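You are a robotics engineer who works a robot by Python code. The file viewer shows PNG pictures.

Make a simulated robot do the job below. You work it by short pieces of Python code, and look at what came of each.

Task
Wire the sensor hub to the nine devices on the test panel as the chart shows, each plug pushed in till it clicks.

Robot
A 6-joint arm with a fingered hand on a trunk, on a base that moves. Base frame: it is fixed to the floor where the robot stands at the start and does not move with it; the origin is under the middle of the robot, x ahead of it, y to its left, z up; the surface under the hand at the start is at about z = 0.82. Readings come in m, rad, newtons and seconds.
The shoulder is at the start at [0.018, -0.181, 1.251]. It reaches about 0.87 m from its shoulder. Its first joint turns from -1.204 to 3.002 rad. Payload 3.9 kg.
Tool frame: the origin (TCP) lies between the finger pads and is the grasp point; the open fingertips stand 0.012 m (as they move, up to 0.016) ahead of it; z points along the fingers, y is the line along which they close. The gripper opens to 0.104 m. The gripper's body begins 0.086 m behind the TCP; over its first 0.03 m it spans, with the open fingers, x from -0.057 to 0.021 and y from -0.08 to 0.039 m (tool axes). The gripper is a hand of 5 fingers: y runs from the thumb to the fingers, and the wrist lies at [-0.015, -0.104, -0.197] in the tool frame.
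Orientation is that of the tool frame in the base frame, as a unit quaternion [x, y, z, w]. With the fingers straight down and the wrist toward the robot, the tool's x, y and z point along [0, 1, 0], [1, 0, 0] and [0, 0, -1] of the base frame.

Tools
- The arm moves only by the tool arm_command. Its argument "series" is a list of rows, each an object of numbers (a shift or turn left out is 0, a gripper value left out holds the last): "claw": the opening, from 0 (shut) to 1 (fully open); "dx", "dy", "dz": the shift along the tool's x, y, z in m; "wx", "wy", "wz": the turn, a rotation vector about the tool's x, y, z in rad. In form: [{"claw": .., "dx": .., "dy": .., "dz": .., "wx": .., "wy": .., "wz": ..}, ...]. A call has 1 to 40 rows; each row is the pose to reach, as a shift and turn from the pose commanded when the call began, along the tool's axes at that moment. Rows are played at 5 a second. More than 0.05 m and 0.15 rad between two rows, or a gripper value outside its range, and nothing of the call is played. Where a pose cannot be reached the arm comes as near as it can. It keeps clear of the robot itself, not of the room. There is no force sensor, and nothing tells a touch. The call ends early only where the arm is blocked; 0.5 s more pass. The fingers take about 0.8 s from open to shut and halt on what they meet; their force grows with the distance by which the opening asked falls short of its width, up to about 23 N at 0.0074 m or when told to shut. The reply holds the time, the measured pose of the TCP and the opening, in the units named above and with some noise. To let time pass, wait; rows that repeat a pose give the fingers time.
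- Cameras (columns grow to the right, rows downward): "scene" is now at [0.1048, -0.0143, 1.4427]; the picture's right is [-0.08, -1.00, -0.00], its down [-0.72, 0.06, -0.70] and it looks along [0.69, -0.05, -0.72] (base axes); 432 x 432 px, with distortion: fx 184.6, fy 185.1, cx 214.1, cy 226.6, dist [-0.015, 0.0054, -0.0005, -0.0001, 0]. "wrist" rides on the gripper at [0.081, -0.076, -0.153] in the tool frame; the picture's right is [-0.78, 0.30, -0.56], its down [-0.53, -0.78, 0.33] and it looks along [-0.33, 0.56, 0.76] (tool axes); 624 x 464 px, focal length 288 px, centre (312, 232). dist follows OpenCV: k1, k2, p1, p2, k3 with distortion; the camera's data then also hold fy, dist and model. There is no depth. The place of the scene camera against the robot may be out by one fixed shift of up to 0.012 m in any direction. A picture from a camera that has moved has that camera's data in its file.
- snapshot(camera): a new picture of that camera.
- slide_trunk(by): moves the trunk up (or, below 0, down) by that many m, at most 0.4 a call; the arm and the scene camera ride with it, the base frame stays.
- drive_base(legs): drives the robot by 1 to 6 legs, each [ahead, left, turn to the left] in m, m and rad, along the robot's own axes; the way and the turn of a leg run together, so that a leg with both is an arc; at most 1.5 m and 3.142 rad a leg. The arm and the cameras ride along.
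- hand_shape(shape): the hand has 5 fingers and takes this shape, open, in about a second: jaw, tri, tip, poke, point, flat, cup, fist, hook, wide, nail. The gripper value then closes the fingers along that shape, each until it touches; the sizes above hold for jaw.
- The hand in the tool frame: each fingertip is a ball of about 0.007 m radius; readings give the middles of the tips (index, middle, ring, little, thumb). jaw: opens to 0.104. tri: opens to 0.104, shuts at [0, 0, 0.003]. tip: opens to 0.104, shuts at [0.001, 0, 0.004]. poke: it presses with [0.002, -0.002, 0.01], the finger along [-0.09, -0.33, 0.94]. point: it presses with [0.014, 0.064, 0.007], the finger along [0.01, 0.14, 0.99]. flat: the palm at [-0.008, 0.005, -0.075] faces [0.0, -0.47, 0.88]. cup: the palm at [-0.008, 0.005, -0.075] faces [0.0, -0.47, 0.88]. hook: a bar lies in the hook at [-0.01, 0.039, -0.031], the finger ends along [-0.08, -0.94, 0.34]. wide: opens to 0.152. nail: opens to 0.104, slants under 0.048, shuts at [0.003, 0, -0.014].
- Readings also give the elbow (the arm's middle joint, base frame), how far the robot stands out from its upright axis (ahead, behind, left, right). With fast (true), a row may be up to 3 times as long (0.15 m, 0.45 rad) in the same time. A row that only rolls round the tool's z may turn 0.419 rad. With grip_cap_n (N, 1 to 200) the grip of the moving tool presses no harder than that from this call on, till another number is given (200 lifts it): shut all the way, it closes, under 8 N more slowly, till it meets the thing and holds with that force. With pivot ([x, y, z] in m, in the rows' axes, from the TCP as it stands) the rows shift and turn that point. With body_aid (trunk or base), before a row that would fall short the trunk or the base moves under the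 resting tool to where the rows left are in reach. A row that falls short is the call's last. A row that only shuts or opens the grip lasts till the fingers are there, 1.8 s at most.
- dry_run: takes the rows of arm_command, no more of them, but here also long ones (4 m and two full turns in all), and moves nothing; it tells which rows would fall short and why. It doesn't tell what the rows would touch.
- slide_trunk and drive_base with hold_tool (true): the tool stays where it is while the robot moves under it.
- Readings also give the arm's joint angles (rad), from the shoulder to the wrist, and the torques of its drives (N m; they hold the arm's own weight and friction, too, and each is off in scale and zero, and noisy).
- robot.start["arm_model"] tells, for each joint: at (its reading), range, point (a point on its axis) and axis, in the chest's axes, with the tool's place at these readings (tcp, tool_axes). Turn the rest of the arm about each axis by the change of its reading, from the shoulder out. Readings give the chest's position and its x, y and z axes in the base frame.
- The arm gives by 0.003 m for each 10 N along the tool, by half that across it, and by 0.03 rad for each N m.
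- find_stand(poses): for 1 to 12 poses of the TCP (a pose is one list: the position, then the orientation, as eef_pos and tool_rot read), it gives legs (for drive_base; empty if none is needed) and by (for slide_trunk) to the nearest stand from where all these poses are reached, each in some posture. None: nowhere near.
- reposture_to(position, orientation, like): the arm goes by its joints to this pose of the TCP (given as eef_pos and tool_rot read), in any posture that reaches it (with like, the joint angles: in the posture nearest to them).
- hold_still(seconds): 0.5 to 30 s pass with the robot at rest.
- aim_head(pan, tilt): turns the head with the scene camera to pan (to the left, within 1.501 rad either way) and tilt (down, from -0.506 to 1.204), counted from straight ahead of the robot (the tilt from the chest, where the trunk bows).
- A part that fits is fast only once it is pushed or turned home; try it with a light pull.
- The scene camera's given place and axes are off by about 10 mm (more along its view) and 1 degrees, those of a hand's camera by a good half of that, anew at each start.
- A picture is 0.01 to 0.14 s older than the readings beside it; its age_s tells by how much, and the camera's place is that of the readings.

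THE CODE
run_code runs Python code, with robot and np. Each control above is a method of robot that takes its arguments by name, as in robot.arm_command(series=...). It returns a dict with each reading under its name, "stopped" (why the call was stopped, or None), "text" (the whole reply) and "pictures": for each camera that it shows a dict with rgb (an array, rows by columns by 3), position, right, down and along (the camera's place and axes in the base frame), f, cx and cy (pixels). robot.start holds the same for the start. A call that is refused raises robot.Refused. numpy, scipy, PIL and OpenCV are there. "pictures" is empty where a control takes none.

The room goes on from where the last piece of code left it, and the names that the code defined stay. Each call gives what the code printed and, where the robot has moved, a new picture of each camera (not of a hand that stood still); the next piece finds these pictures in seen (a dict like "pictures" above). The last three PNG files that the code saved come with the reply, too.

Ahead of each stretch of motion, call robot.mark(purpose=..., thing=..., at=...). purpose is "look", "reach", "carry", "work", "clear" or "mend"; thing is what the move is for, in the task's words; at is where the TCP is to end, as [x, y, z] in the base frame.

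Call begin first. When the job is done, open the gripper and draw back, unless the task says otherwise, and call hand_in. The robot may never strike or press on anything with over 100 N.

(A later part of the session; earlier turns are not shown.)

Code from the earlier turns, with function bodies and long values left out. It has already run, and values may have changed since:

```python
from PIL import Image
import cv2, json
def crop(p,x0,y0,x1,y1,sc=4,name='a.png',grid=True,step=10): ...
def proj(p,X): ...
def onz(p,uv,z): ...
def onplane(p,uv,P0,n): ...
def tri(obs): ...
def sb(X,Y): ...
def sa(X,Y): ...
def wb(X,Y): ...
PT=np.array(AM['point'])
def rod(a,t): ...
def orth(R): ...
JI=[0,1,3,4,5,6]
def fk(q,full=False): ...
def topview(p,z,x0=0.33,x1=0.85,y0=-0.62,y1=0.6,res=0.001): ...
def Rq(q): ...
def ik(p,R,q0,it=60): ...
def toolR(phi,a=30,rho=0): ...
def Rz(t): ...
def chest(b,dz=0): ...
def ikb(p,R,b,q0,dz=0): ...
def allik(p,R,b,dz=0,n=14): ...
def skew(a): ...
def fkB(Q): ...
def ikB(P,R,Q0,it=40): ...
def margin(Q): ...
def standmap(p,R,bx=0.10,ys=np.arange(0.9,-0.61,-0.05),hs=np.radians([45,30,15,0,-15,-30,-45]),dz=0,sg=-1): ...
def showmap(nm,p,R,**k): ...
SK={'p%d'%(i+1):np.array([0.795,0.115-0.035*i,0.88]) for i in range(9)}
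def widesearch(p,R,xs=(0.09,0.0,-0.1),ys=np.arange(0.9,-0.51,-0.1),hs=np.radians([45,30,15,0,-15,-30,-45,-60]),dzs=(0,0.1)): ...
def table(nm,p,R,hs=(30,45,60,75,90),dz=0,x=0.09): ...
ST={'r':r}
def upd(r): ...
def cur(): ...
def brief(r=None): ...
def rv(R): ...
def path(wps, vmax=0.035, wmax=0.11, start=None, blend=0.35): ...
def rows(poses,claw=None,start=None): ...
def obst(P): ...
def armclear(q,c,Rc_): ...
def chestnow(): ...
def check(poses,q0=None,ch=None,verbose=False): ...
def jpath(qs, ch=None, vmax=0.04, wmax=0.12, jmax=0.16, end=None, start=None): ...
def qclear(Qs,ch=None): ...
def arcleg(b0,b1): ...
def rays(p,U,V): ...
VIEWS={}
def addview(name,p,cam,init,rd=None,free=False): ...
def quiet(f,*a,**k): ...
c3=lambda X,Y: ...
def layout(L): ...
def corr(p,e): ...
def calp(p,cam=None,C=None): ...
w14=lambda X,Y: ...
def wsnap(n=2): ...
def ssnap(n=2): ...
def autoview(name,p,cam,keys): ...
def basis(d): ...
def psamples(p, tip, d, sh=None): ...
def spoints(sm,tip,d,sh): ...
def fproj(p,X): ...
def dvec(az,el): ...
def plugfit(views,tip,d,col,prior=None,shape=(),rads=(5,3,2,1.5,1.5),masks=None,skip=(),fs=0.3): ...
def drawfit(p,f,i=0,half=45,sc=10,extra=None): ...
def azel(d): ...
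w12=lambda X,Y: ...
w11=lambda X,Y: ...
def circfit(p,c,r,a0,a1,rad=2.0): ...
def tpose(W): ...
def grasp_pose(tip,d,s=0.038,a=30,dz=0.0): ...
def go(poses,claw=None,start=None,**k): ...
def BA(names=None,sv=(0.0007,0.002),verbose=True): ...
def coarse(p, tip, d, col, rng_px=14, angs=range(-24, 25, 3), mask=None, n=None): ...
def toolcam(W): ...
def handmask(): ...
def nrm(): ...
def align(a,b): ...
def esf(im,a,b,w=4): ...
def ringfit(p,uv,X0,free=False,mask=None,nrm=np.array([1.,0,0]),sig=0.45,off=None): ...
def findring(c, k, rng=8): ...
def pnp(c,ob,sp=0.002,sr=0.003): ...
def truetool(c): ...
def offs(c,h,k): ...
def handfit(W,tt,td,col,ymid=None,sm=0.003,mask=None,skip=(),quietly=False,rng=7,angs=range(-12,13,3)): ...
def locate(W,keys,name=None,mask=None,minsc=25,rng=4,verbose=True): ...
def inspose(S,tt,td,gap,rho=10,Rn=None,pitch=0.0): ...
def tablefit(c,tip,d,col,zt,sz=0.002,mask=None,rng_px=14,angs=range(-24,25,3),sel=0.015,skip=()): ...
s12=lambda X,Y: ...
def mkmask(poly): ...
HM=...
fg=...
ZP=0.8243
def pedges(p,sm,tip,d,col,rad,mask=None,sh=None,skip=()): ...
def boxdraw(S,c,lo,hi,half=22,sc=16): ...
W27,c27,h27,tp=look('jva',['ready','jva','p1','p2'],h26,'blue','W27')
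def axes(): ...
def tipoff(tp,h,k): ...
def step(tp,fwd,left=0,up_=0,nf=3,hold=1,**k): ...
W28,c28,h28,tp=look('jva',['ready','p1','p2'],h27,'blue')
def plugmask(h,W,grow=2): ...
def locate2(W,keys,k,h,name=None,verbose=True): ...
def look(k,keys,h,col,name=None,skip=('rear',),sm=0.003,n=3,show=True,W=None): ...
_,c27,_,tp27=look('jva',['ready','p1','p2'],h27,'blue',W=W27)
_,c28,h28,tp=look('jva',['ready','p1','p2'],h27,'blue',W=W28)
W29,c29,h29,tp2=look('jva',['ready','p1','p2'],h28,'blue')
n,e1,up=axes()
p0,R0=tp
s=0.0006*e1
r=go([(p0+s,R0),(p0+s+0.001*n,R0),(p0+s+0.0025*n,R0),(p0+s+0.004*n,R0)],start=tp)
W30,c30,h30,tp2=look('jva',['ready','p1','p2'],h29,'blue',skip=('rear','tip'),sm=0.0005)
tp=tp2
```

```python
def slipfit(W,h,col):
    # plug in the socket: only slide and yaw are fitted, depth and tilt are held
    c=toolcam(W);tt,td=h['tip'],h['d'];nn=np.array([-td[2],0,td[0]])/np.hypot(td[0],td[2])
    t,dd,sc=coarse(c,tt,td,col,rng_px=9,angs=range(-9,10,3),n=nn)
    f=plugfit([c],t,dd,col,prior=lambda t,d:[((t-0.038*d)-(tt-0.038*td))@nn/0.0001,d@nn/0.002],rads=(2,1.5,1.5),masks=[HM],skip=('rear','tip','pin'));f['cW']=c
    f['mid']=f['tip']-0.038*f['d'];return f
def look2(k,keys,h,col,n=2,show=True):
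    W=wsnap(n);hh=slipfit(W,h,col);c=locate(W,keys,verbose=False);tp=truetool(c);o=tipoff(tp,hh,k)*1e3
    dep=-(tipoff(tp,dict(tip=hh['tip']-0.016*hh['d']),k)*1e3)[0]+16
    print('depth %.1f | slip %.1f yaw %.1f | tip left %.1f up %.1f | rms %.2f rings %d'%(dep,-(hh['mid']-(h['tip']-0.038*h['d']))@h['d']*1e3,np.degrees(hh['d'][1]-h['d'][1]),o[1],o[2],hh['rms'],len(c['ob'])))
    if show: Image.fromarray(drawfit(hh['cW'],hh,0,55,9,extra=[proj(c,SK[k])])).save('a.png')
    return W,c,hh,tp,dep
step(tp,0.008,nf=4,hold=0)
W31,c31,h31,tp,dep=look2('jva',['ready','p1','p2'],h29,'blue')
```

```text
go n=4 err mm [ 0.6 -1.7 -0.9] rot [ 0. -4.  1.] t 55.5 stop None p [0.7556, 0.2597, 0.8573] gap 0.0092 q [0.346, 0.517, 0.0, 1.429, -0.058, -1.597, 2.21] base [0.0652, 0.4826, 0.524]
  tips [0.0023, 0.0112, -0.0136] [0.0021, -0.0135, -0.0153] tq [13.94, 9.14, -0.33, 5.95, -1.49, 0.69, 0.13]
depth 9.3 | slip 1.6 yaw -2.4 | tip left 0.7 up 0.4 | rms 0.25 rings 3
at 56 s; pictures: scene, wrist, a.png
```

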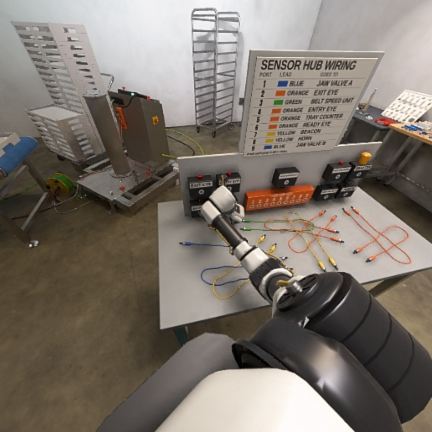

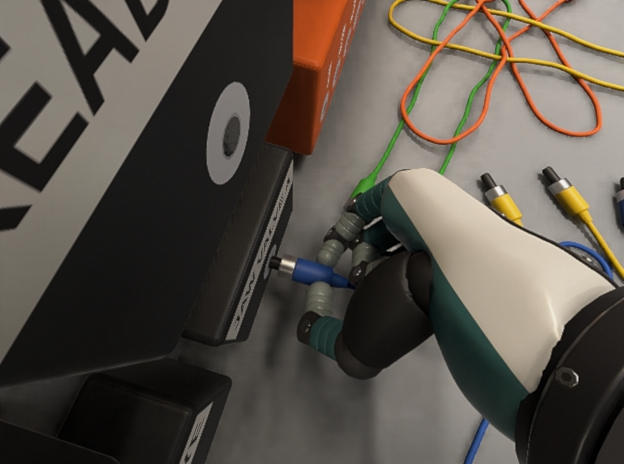

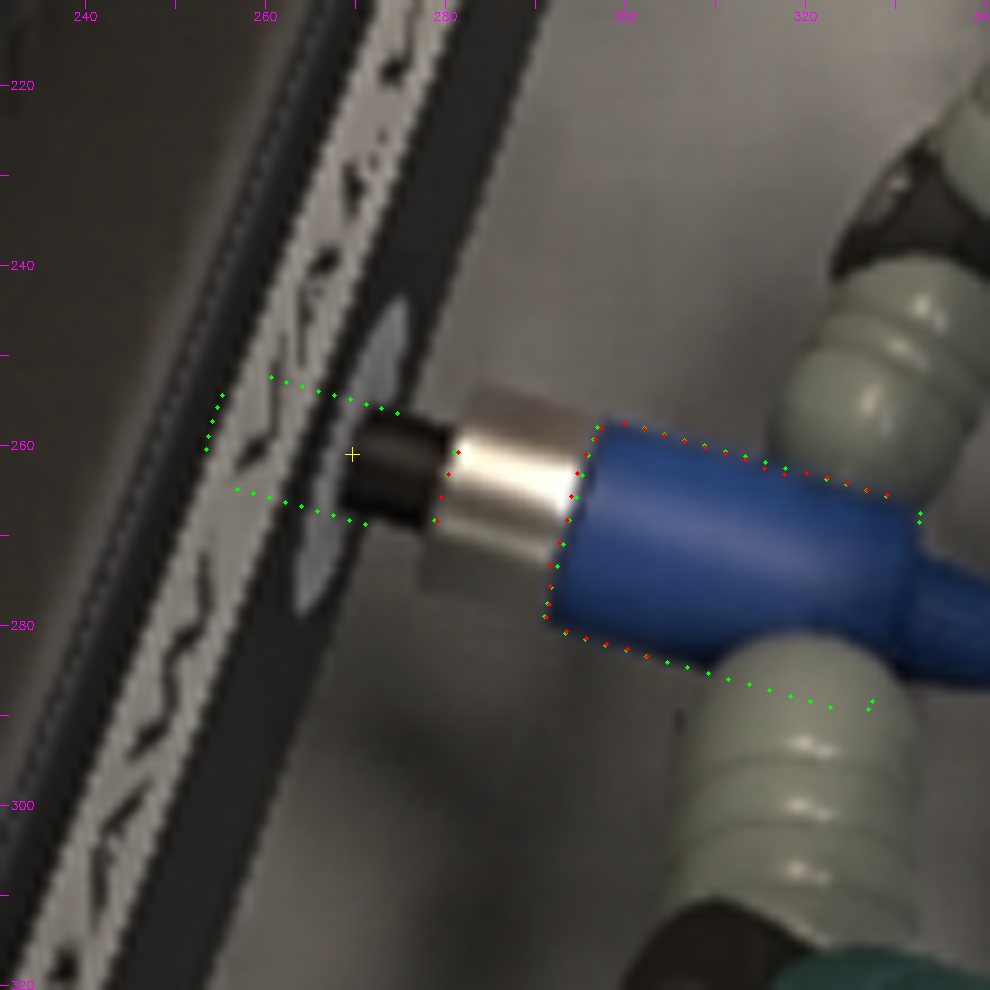

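```python
n,e1,up=axes();p0,R0=tp
r=go([(p0,R0),(p0,R0)]+[(p0+x*n,R0) for x in(0.002,0.004,0.006)],claw=0.0,start=tp,grip_cap_n=15);print(r['fingertips'],r['joint torques'])
W32,c32,h32,tp2,dep=look2('jva',['ready','p1','p2'],h29,'blue');print((tp2[0]-tp[0])*1e3);tp=tp2
```

```text
go n=5 err mm [ 3.8 -1.4 -0.4] rot [-0. -3.  0.] t 56.9 stop None p [0.7579, 0.2593, 0.8567] gap 0.0082 q [0.36, 0.513, 0.0, 1.408, -0.059, -1.59, 2.204] base [0.0651, 0.4826, 0.524]
[[0.003, 0.0101, -0.0142], [-0.009, -0.0021, -0.0596], [-0.0245, -0.0033, -0.0649], [-0.0376, -0.0048, -0.07], [0.0007, -0.0131, -0.0161]] [16.07, 11.81, -0.39, 6.1, -1.64, 1.67, 0.22]
depth 11.1 | slip 2.1 yaw -1.8 | tip left 0.1 up 0.0 | rms 0.28 rings 3
[ 2.291  -0.4002 -0.3298]
at 57 s; pictures: scene, wrist, a.png
```

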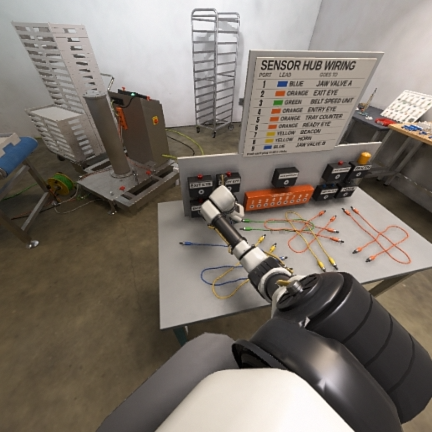

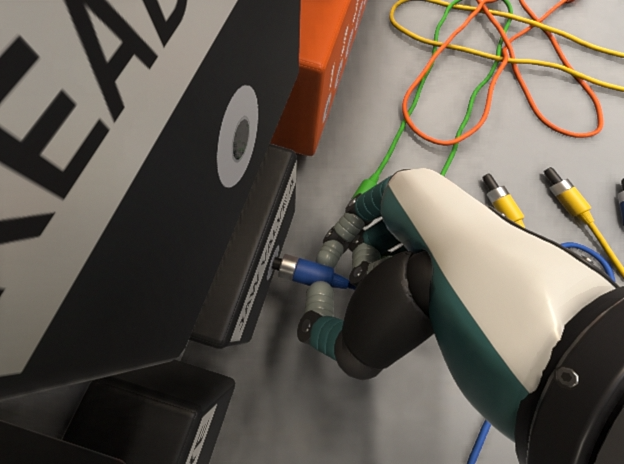

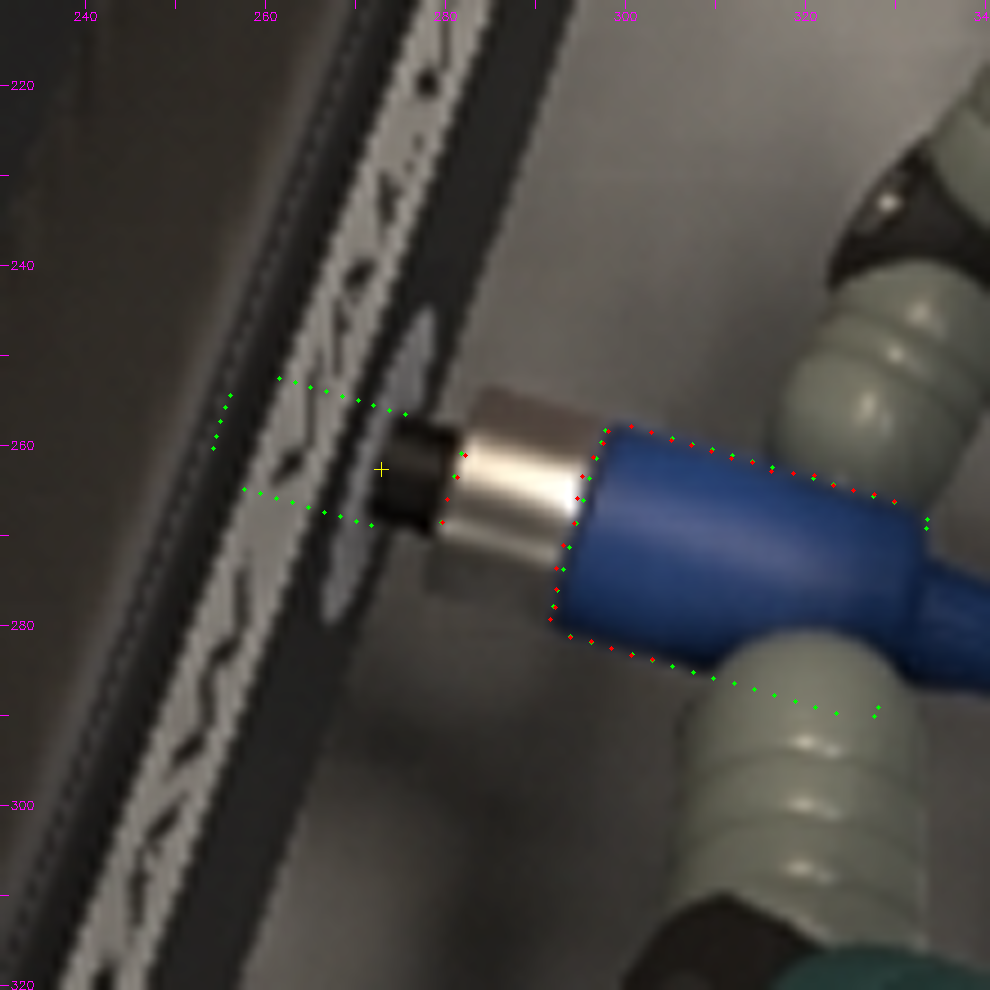

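```python
step(tp,0.005,nf=3,hold=1)
W33,c33,h33,tp2,dep=look2('jva',['ready','p1','p2'],h29,'blue');print((tp2[0]-tp[0])*1e3);tp=tp2
```

```text
go n=4 err mm [ 2.2 -1.9 -1.8] rot [ 2. -1.  0.] t 57.8 stop None p [0.7608, 0.2593, 0.8578] gap 0.0081 q [0.377, 0.51, 0.0, 1.382, -0.065, -1.581, 2.197] base [0.0651, 0.4827, 0.524]
  tips [0.003, 0.0101, -0.0142] [-0.0003, -0.0134, -0.0161] tq [17.63, 11.8, -0.06, 6.54, -2.01, 2.73, 0.38]
NO RINGS
depth 11.1 | slip 4.2 yaw -3.2 | tip left 2.7 up 0.0 | rms 0.32 rings 0
[ 2.1564  1.7405 -0.1551]
at 58 s; pictures: scene, wrist, a.png
```

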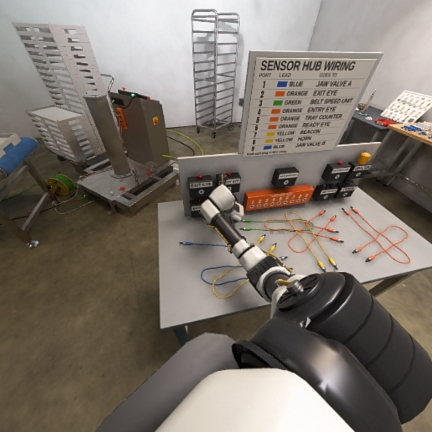

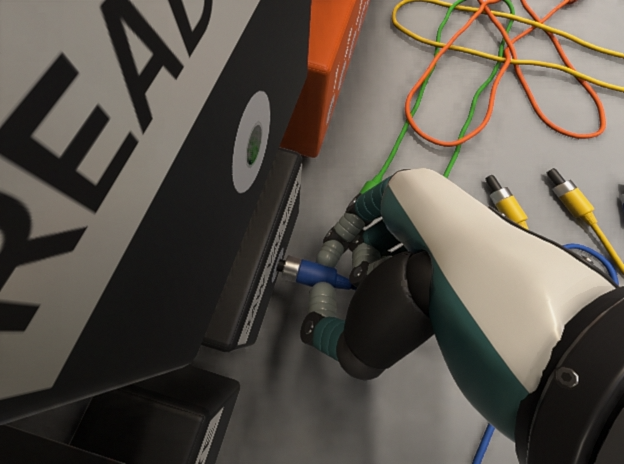

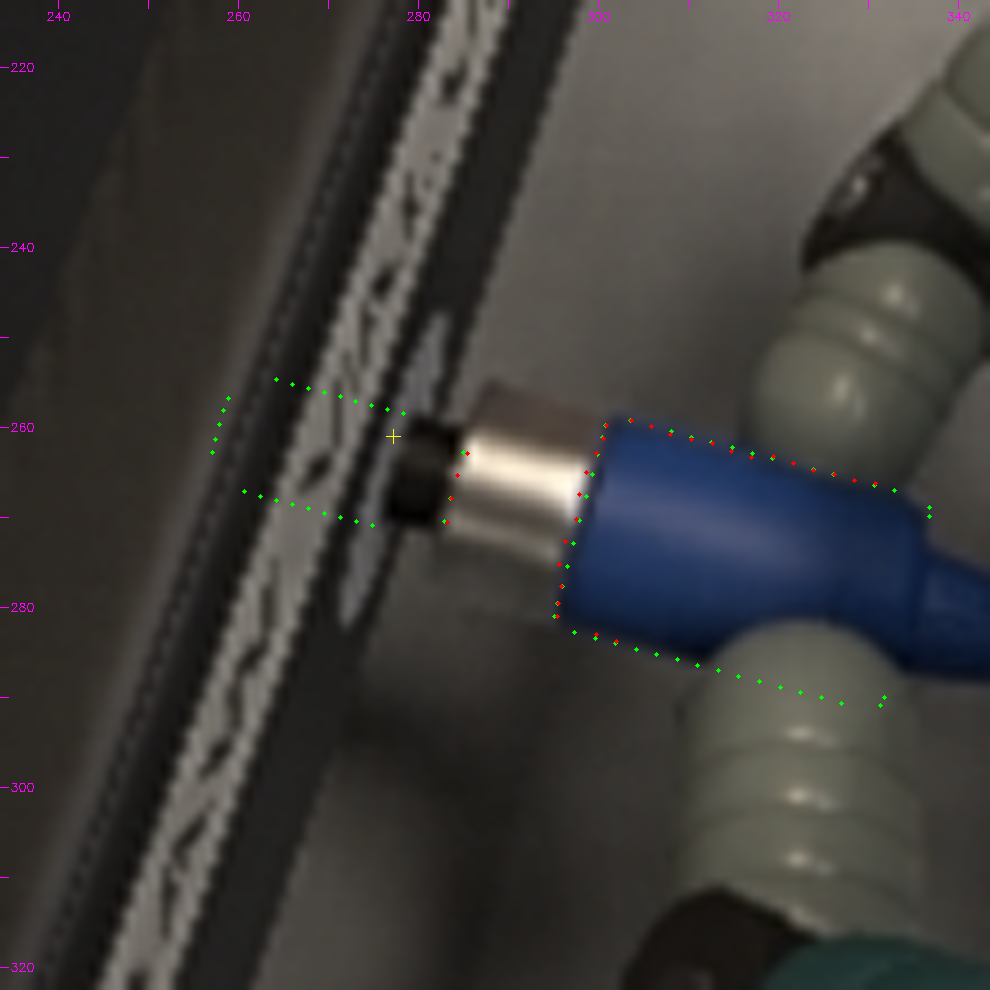

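```python
def force(r,r0,pt=np.array([0.003,-0.001,-0.014])):
    c,Rc_=np.array(r['chest position']),orth(np.array(r['chest axes']).T);q=np.array(r['joint angles']);p,R,pts,axs=fk(q,True)
    P=p+R@pt;J=np.cross(axs,P-pts)@Rc_.T;dt=(np.array(r['joint torques'])-np.array(r0['joint torques']))[JI];w=1/np.array([1.0,1.0,0.6,0.15,0.15,0.08])
    F=np.linalg.lstsq(J*w[:,None],dt*w,rcond=None)[0];n,e1,up=axes();return np.array([F@n,F@e1,F[2]]).round(1),(J@F-dt).round(2)
for W in(W30,W31,W32,W33): print(force(W['rd'],W29['rd']))
c33=locate(W33,['ready','p1','p2'],minsc=10,rng=3);c0=calp(W33);print(findring(c0,'ready',3),ringfit(c0,(250,143),SK['ready'],nrm=nrm()))
print(c0['position']-SK['jva'])
crop(W33,262,240,312,290,20,'a.png');
```

```text
(array([ 2.4, -0.6, -0.9]), array([ 0.04, -0.21, -0.19, -0.06,  0.03, -0.09]))
(array([3.4, 0.4, 0.2]), array([-0.37,  0.5 ,  0.07, -0.01,  0.03, -0.06]))
(array([ 9.8, -0.5, -0.6]), array([-0.94, -1.07,  0.07, -0.1 ,  0.05, -0.03]))
(array([16.1, -1.1, -0.7]), array([-0.63,  0.12,  0.11, -0.03,  0.04, -0.06]))
rings {'p1': 0.01, 'p2': 0.01} e [-0.3 -1.  -0.8  0.8 -0.   0.1]
(array([253.8274, 147.042 ]), np.float64(86.57419094991877)) {'uv': array([252.3752, 143.5085]), 'x': array([-0.9904, -1.456 ]), 'rms': np.float64(17.41408804565292), 'con': np.float64(71.07864331652456), 'n': np.int64(3303)}
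[-0.0213  0.0372  0.1741]
at 58 s; pictures: a.png
```

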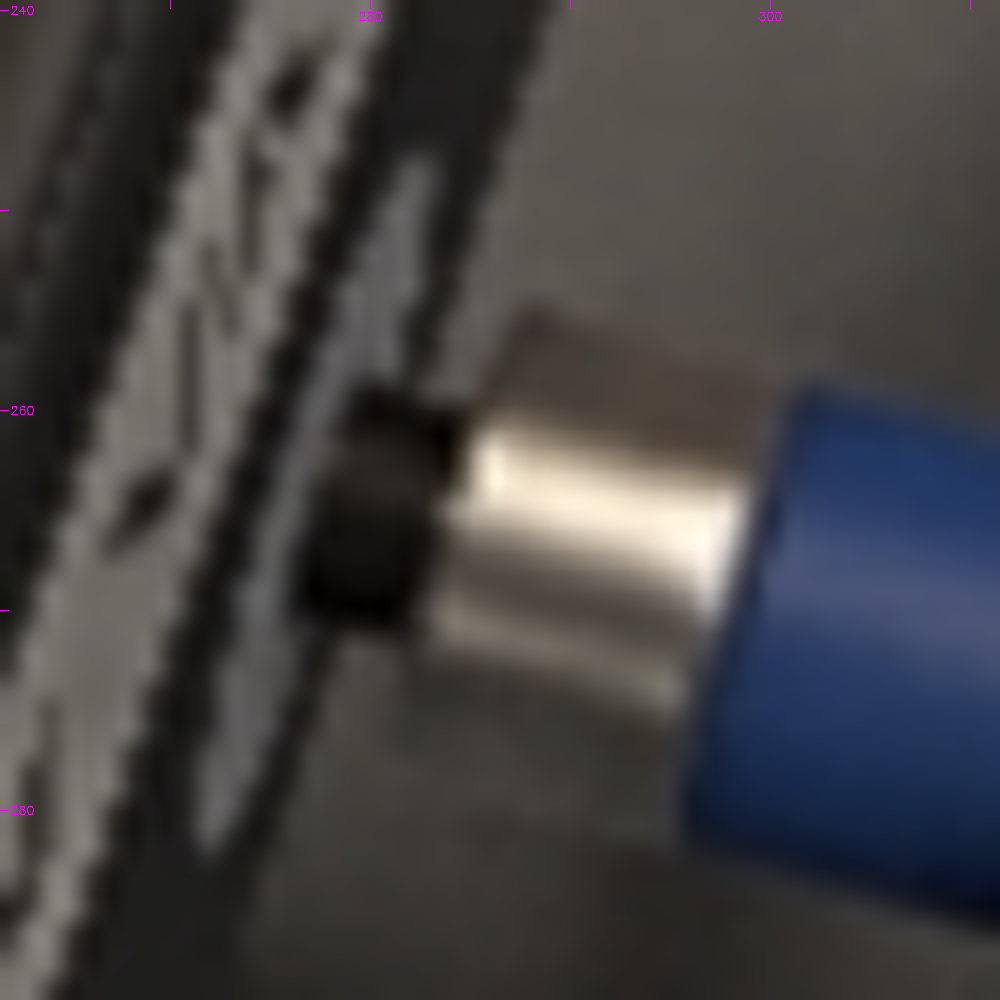

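```python
n,e1,up=axes();tp=truetool(c33);p0,R0=tp
r=go([(p0,R0),(p0,R0)]+[(p0+x*n,R0) for x in(0.0015,0.003,0.0045,0.0045)],claw=0.0,start=tp,grip_cap_n=23);print(r['fingertips'],force(r,W29['rd']))
W34,c34,h34,tp2,dep=look2('jva',['p1','p2'],h29,'blue');print((tp2[0]-tp[0])*1e3);tp=tp2
```

```text
go n=6 err mm [-0.1 -1.   0.1] rot [-1.  1.  1.] t 59.1 stop None p [0.7654, 0.2594, 0.8568] gap 0.008 q [0.393, 0.508, 0.0, 1.358, -0.068, -1.569, 2.189] base [0.0652, 0.4827, 0.524]
[[0.003, 0.0101, -0.0142], [-0.009, -0.0021, -0.0596], [-0.0245, -0.0033, -0.0649], [-0.0376, -0.0048, -0.07], [-0.0003, -0.0134, -0.0161]] (array([18.1, -2.6, -0.8]), array([-1.19, -0.02,  0.18, -0.08,  0.07, -0.1 ]))
NO RINGS
depth 15.2 | slip 4.3 yaw -2.4 | tip left 1.6 up -0.3 | rms 0.40 rings 0
[ 3.5849  0.3944 -1.2124]
at 59 s; pictures: scene, wrist, a.png
```

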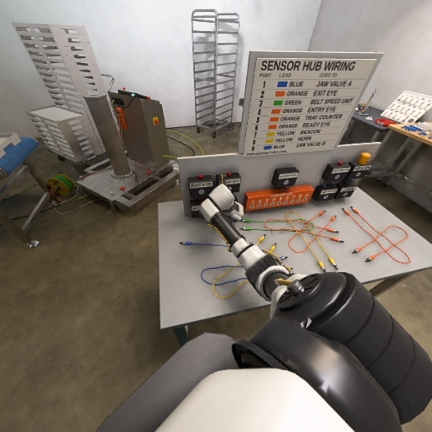

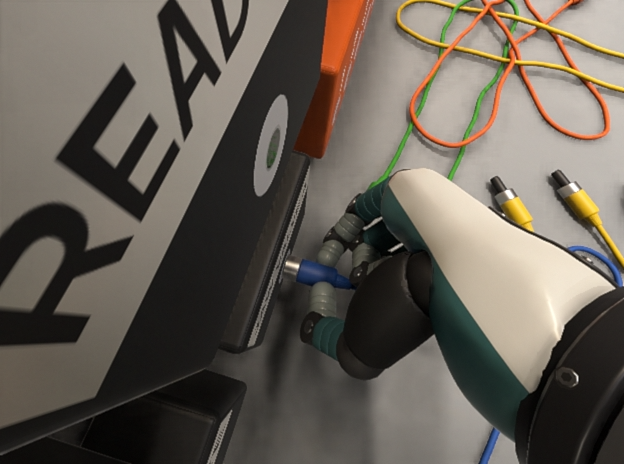

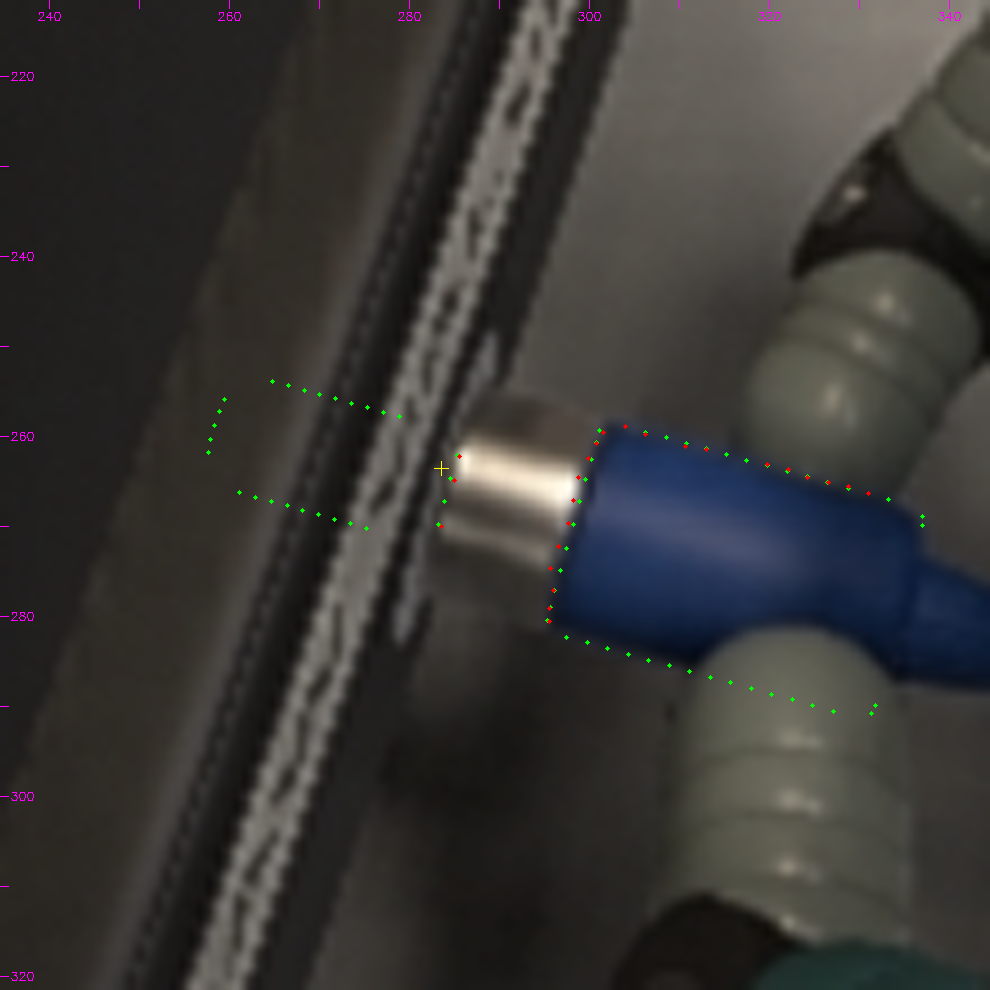

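```python
p0,R0=tp
r=go([(p0-x*n,R0) for x in(0.005,0.010,0.0145)],start=tp);print(r['fingertips'],force(r,W29['rd']))
W35,c35,h35,tp2,dep=look2('jva',['ready','p1','p2'],h29,'blue');print((tp2[0]-tp[0])*1e3);tp=tp2
```

```text
go n=3 err mm [-11.   -1.9  -2.5] rot [-3.  2.  1.] t 60.2 stop None p [0.7608, 0.2604, 0.8582] gap 0.0064 q [0.363, 0.517, 0.0, 1.41, -0.056, -1.593, 2.199] base [0.0655, 0.4826, 0.524]
[[0.0037, 0.0096, -0.0131], [-0.009, -0.0021, -0.0596], [-0.0245, -0.0033, -0.0649], [-0.0376, -0.0048, -0.07], [0.0019, -0.0134, -0.0147]] (array([-7.3,  1.3,  1.2]), array([-0.94, -0.49,  0.17, -0.06,  0.04, -0.02]))
depth 16.0 | slip 1.2 yaw -1.2 | tip left 0.3 up -0.5 | rms 0.35 rings 1
[-2.3268 -1.0489  0.041 ]
at 60 s; pictures: scene, wrist, a.png
```

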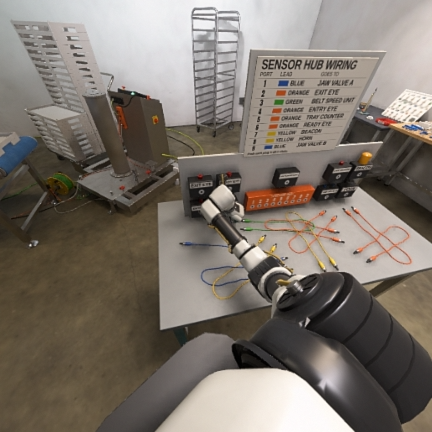

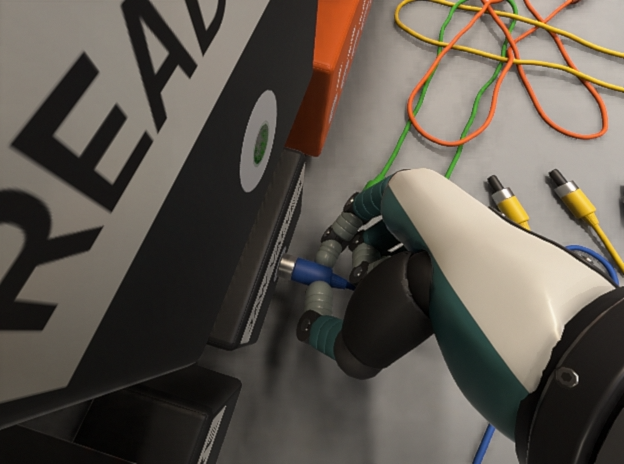

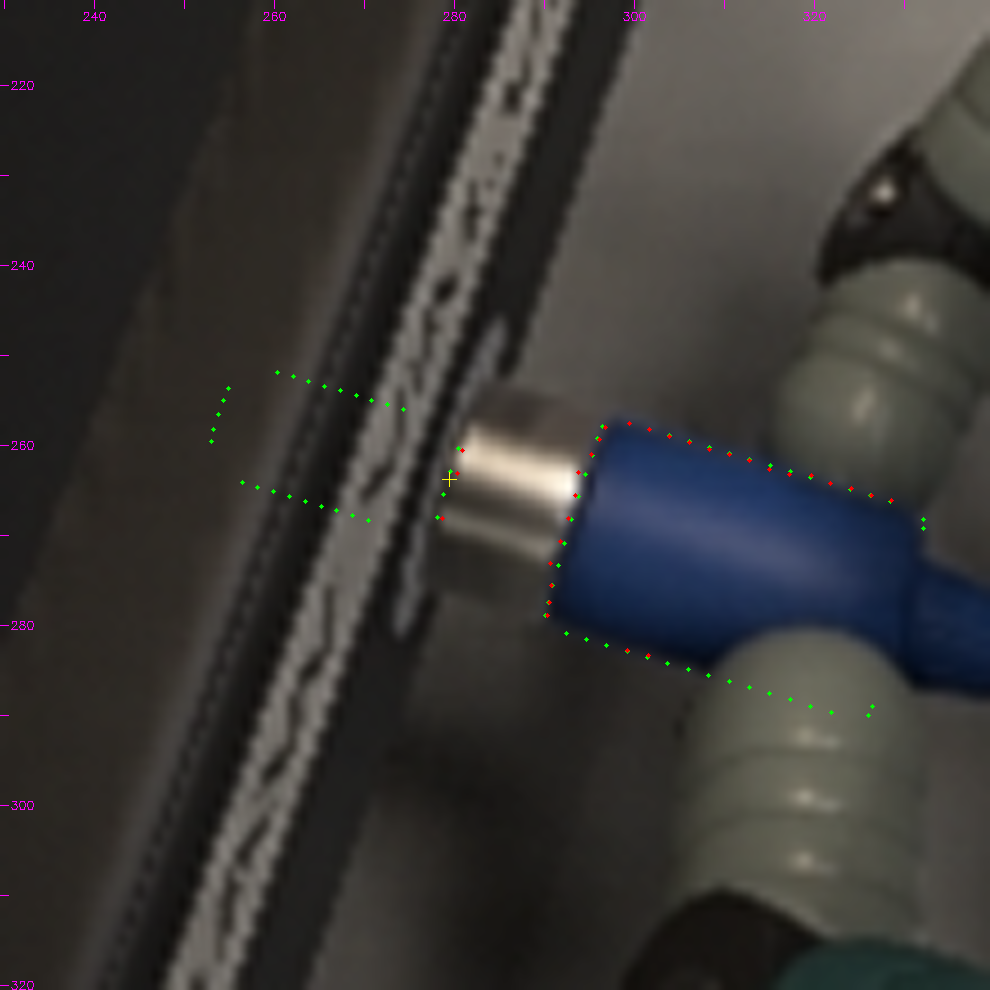

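```python
def release(tp,h=0.035,back=0.018,claw=0.22):
    n,e1,up=axes();p0,R0=tp
    robot.mark(purpose='clear',thing='plug',at=(p0-back*n+h*up).tolist())
    u=R0@np.array([np.sin(0.47),0,-np.cos(0.47)])
    PP=[(p0+0.003*n,R0),(p0+0.003*n,R0),(p0+0.002*n+0.008*u,R0),(p0-back*0.4*n+0.6*h*u,R0),(p0-back*n+h*u,R0)]
    return go(PP,claw=claw,start=tp)
r=release(tp)
W36=wsnap(2);S36=ssnap(2)
PINCH=np.array([0.0016,-0.002,-0.0102])
def grasp_pose(tip,d,s=0.043,a=27,dz=0.0,dy=0.0,yaw=0.0):
    R=toolR(np.degrees(np.arctan2(d[1],d[0]))+yaw,a);return tip-s*d+[0,0,dz]-R@(PINCH-[0,dy,0]),R
NOMT=np.array([0.0399,-0.0035,0.0093]);NOMD=np.array([np.cos(0.471),-0.03,np.sin(0.471)]);NOMD/=np.linalg.norm(NOMD)
def stands(poses,xs=(0.065,0.09),ys=None,hs=(15,22,30,38,45,52,60,68,75,90),dz=0.0,sg=-1,top=6,q0=None,wb=0.25):
    ys=np.arange(0.85,-0.76,-0.04) if ys is None else ys;b0=np.array(ST['r']['robot x, y, heading'])
    B=np.array([b0]+[(x,y,np.radians(h)) for x in xs for h in hs for y in ys]);M=np.full(len(B),9.);QQ=[]
    C=np.array([chest(b,dz)[0] for b in B]);RC=np.array([chest(b,dz)[1] for b in B])
    for p,R in poses:
        P=np.einsum('nji,nj->ni',RC,p-C);RR=RC.transpose(0,2,1)@R;wc=P+RR@np.array([-0.015,-0.104,-0.197])
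        act=(np.linalg.norm(wc-PT[1],axis=1)<0.68)&(M>0);best=np.full(len(B),-1.);bq=np.zeros((len(B),7));idx=np.where(act)[0]
        for q5,q7 in[(-1,2),(0.5,1),(1.5,-1),(1,-2.3),(-0.3,2.7)] if sg<0 else [(-2,0),(2.5,-1.3),(-1.5,1.5),(2,1)]:
            if not len(idx): break
            Q,ok=ikB(P[idx],RR[idx],np.tile([0.2,0.6,0,1.3,q5,sg*1.3,q7],(len(idx),1)),35)
            m=np.where(ok&(Q[:,5]*sg>0),np.minimum(margin(Q),np.minimum(1.42-Q[:,1],Q[:,1]+0.1)+0.15),-1);u=m>best[idx];best[idx[u]]=m[u];bq[idx[u]]=Q[u]
        M=np.minimum(M,best);QQ.append(bq)
    cost=np.minimum(M,0.35)-wb*(np.linalg.norm(B[:,:2]-b0[:2],axis=1)+0.3*np.abs(B[:,2]-b0[2]))
    o=[0]+[i for i in np.argsort(-cost)[:top] if M[i]>0 and i>0]
    for i in o: print('%.3f %.2f h%.0f m=%.2f'%(B[i,0],B[i,1],np.degrees(B[i,2]),M[i]),[Q[i][JI].round(2).tolist() for Q in QQ] if M[i]>0 else '')
    return [(B[i],M[i],[Q[i] for Q in QQ]) for i in o]
gGa=grasp_pose(fg['tip'],fg['d']);i3=inspose(SK['p3'],NOMT,NOMD,-0.02,rho=15);i3b=inspose(SK['p3'],NOMT,NOMD,0.05,rho=15)
o=stands([gGa,i3,i3b])
crop(S36,150,160,370,330,6,'a.png');
```

```text
go n=5 err mm [ 3.1 -3.7 -1.4] rot [ 2. -1. -2.] t 61.9 stop None p [0.7407, 0.2521, 0.8909] gap 0.0236 q [0.295, 0.592, 0.0, 1.583, 0.026, -1.712, 2.227] base [0.0652, 0.4826, 0.524]
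0.065 0.48 h30 m=-1.00 
0.065 0.49 h22 m=0.43 [[0.18, 0.82, 1.25, 0.96, -0.73, 0.5], [0.5, 0.71, 1.01, 0.17, -1.24, 1.9], [0.07, 0.9, 1.45, 0.37, -1.32, 2.16]]
0.090 0.49 h22 m=0.38 [[0.03, 0.88, 1.38, 0.95, -0.68, 0.62], [0.34, 0.76, 1.19, 0.24, -1.29, 1.98], [-0.1, 1.0, 1.58, 0.44, -1.29, 2.3]]
0.065 0.45 h22 m=0.47 [[0.18, 0.75, 1.33, 0.81, -0.77, 0.61], [0.48, 0.65, 1.09, 0.1, -1.31, 1.95], [0.12, 0.8, 1.51, 0.27, -1.41, 2.17]]
0.090 0.45 h22 m=0.43 [[0.05, 0.8, 1.45, 0.79, -0.73, 0.72], [0.35, 0.69, 1.26, 0.16, -1.37, 2.01], [-0.02, 0.88, 1.63, 0.34, -1.41, 2.28]]
0.065 0.49 h15 m=0.48 [[0.42, 0.63, 1.14, 0.84, -0.86, 0.33], [0.71, 0.53, 0.83, -0.01, -1.19, 1.79], [0.35, 0.65, 1.32, 0.15, -1.37, 1.93]]
0.065 0.53 h22 m=0.42 [[0.21, 0.88, 1.14, 1.12, -0.72, 0.34], [0.54, 0.76, 0.88, 0.22, -1.16, 1.83], [0.04, 0.97, 1.37, 0.46, -1.23, 2.13]]
at 62 s; pictures: scene, wrist, a.png
```

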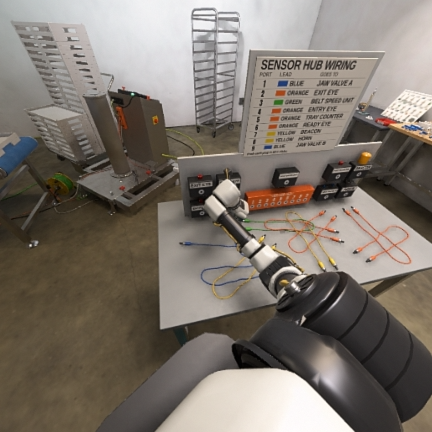

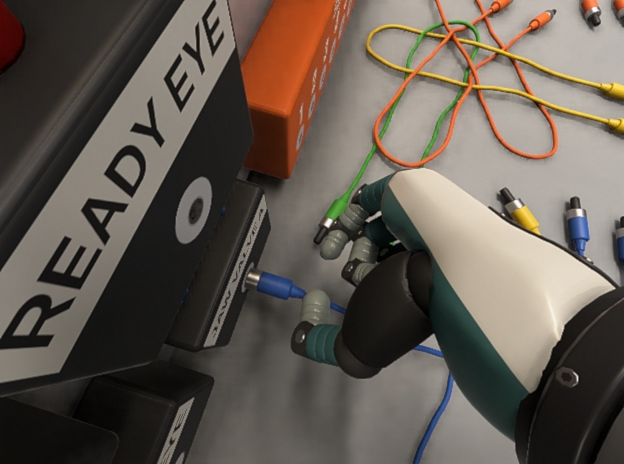

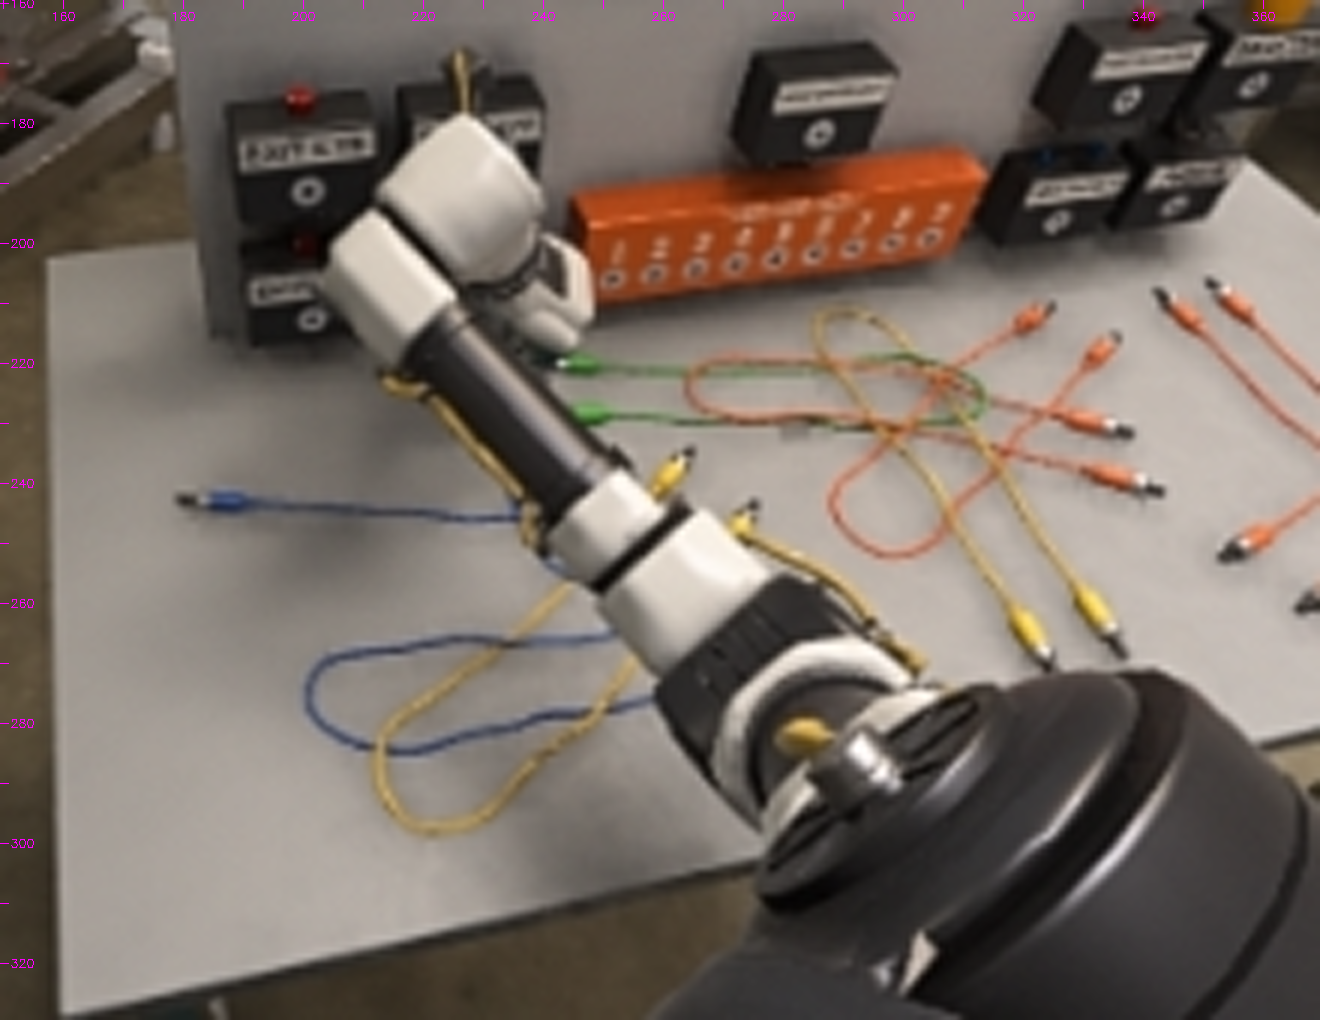

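```python
def drivecheck(b1,dz=0):
    b0=np.array(ST['r']['robot x, y, heading']);leg=arcleg(b0,b1);q=np.array(ST['r']['joint angles']);c0,R0=chestnow();out=[];xm=[]
    cl=Rz(-b0[2])@(c0-[b0[0],b0[1],0]);Rl=Rz(-b0[2])@R0;b=b0.copy()
    for i in range(20):
        th=b[2]+leg[2]/40;b=b+np.r_[Rz(th)[:2,:2]@np.array(leg[:2])/20,leg[2]/20]
        out.append(armclear(q,np.array([b[0],b[1],0])+Rz(b[2])@cl,Rz(b[2])@Rl));xm.append(b[0])
    p,R=fk(q);print('drive clear',np.min(out,0).round(3),'max base x %.3f'%max(xm),'tcp ends',(np.array([b[0],b[1],0])+Rz(b[2])@(cl+Rl@p)).round(3));return leg,np.min(out),max(xm)
def drive(b1,**k):
    leg,cl,xm=drivecheck(b1);assert (k.get('hold_tool') or cl>0.008) and xm<0.115
    r=upd(robot.drive_base(legs=[leg],**k));brief(r)
    if r['stopped']: print(r['text'])
    return r
robot.mark(purpose='reach',thing='green lead plug',at=gGa[0].tolist())
r=drive((0.065,0.45,np.radians(22)))
hv=grasp_pose(fg['tip'],fg['d'],dz=0.036,dy=0.012)
p0,R0=cur();PP=path([(0.5*(p0+hv[0])+[-0.01,0,0.015],toolR(35,27,6)),hv],vmax=0.03,wmax=0.13);print(check(PP))
r=go(PP+[hv],claw=0.21)
W37=wsnap(2);c37=locate(W37,['jva','entry','p1','p2','p3','ready','exit'])
HMO=mkmask([(298,320),(299,298),(306,289),(316,286),(327,290),(333,305),(341,285),(339,272),(345,258),(330,262),(319,255),(321,235),(345,200),(400,160),(624,200),(624,464),(285,464),(285,325)])
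f37=tablefit(c37,fg['tip'],fg['d'],'green',ZP,0.001,mask=HMO,rng_px=8,angs=(-3,0,3),skip=('rear',))
Image.fromarray(drawfit(c37,f37,0,60,9)).save('a.png')
```

```text
drive clear [0.101 0.04 ] max base x 0.066 tcp ends [0.699 0.129 0.894]
t 63.6 stop None p [0.6997, 0.1259, 0.8901] gap 0.0236 q [0.297, 0.59, 0.0, 1.583, 0.024, -1.712, 2.227] base [0.0646, 0.4494, 0.385]
{'ok': True, 'marg': np.float64(0.34), 'step': np.float64(0.21), 'arm': np.float64(0.112), 'hand': np.float64(-0.004), 'q': array([ 0.23,  0.79,  0.  ,  1.35,  0.83, -0.84,  0.63])}
go n=15 err mm [ 9.3  5.9 -1.7] rot [ 41. -10. -11.] t 67.1 stop None p [0.7405, 0.1562, 0.852] gap 0.019 q [0.166, 0.81, 0.0, 1.414, 0.775, -0.792, 0.723] base [0.0644, 0.4494, 0.385]
NO RINGS
plug [0.7459 0.2045 0.8254] z30 0.8260 [74.7 -1.1] n 61 rms 0.15 sc 2494 | in tool mid [ -1.8 -10.   27.2] [ 0.877 -0.017  0.481]
at 67 s; pictures: scene, wrist, a.png
```

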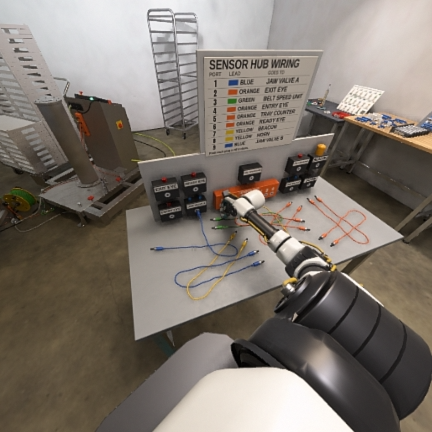

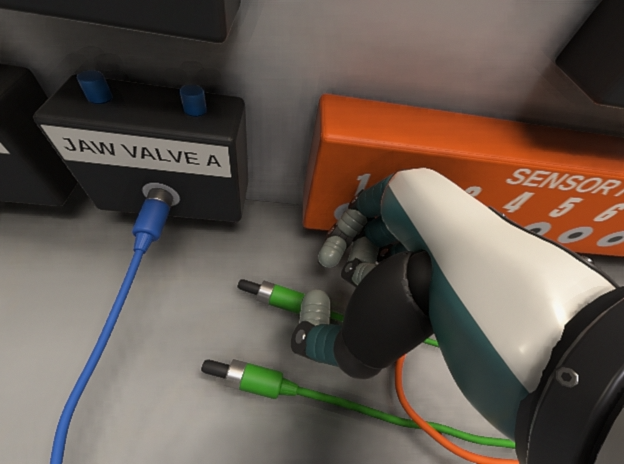

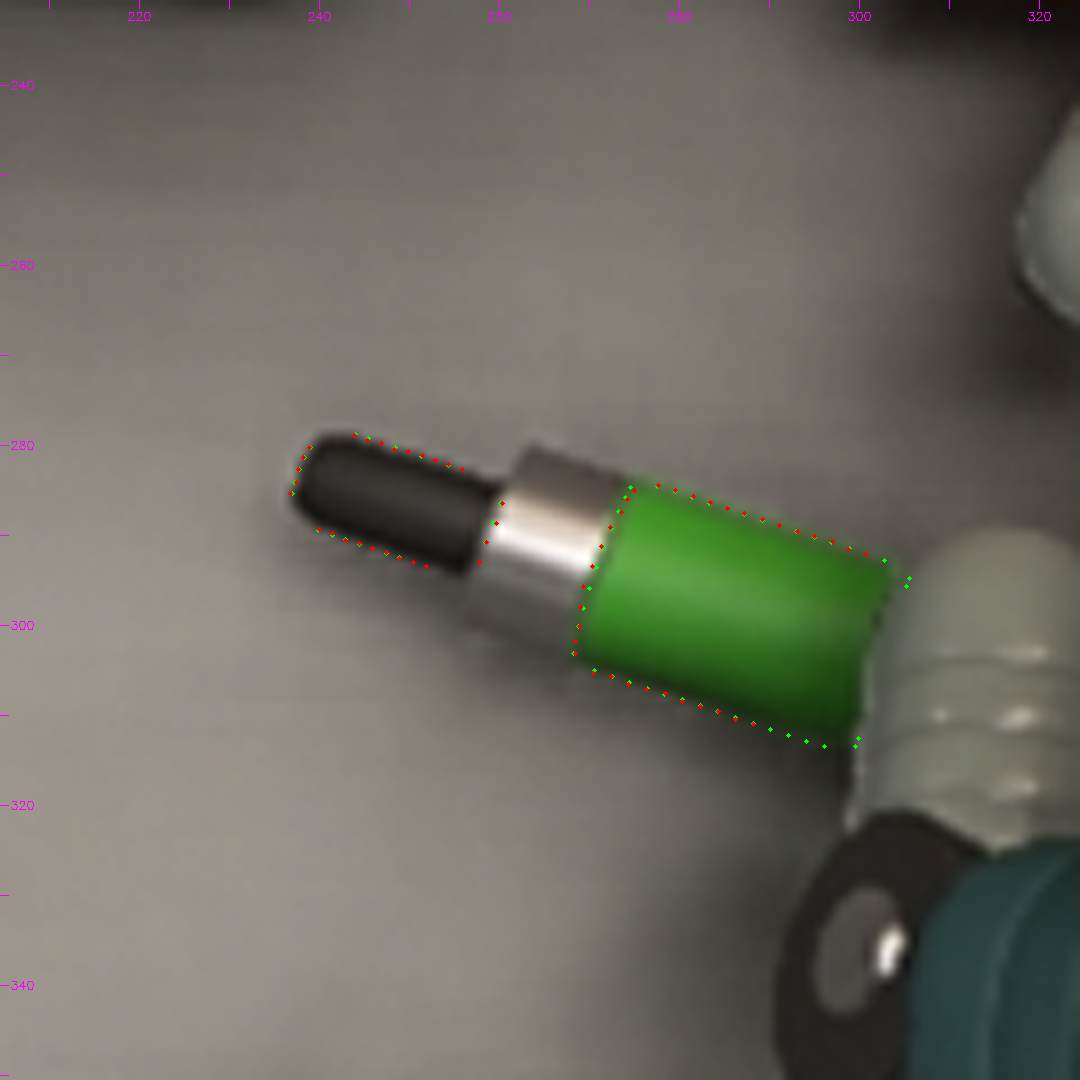

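```python
print(ST['r']['joint torques'],ST['r']['fingertips'])
robot.mark(purpose='mend',thing='green lead plug',at=gGa[0].tolist())
hv2=grasp_pose(fg['tip'],fg['d'],dz=0.028,dy=-0.004)
r=go(path([hv2],start=hv,vmax=0.008),start=hv);print(r['joint torques'],r['fingertips'])
W38=wsnap(2);c38=locate(W38,['p4','p5','p6','entry','p1'])
f38=tablefit(c38,fg['tip'],fg['d'],'green',ZP,0.001,mask=HMO,rng_px=8,angs=(-3,0,3),skip=('rear',))
Image.fromarray(drawfit(c38,f38,0,60,9)).save('a.png')
```

```text
[18.7, 10.77, -0.39, 8.07, -0.41, 3.91, 0.02] [[0.0034, 0.0137, -0.0153], [-0.0085, -0.0043, -0.048], [-0.0248, -0.0075, -0.0546], [-0.0358, -0.0084, -0.0624], [0.0019, -0.0192, -0.0147]]
go n=4 err mm [-0.2  0.3  0.3] rot [14. -5. -1.] t 68.5 stop None p [0.7345, 0.1658, 0.842] gap 0.0287 q [0.122, 0.815, 0.0, 1.461, 0.78, -0.796, 0.737] base [0.065, 0.4496, 0.387]
[10.94, 13.81, -0.14, 5.06, -0.78, 1.11, 0.02] [[0.0019, 0.0224, -0.0132], [-0.0085, -0.0043, -0.048], [-0.0248, -0.0075, -0.0546], [-0.0358, -0.0084, -0.0624], [0.0019, -0.0192, -0.0147]]
rings {'p5': 0.02, 'p6': 0.02} e [-0.2  0.8 -0.8 -0.4  0.7  0.6]
plug [0.7455 0.2048 0.8253] z30 0.8258 [75.  -0.9] n 58 rms 0.14 sc 2366 | in tool mid [-5.1  0.6 15.8] [0.881 0.005 0.472]
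at 69 s; pictures: scene, wrist, a.png
```

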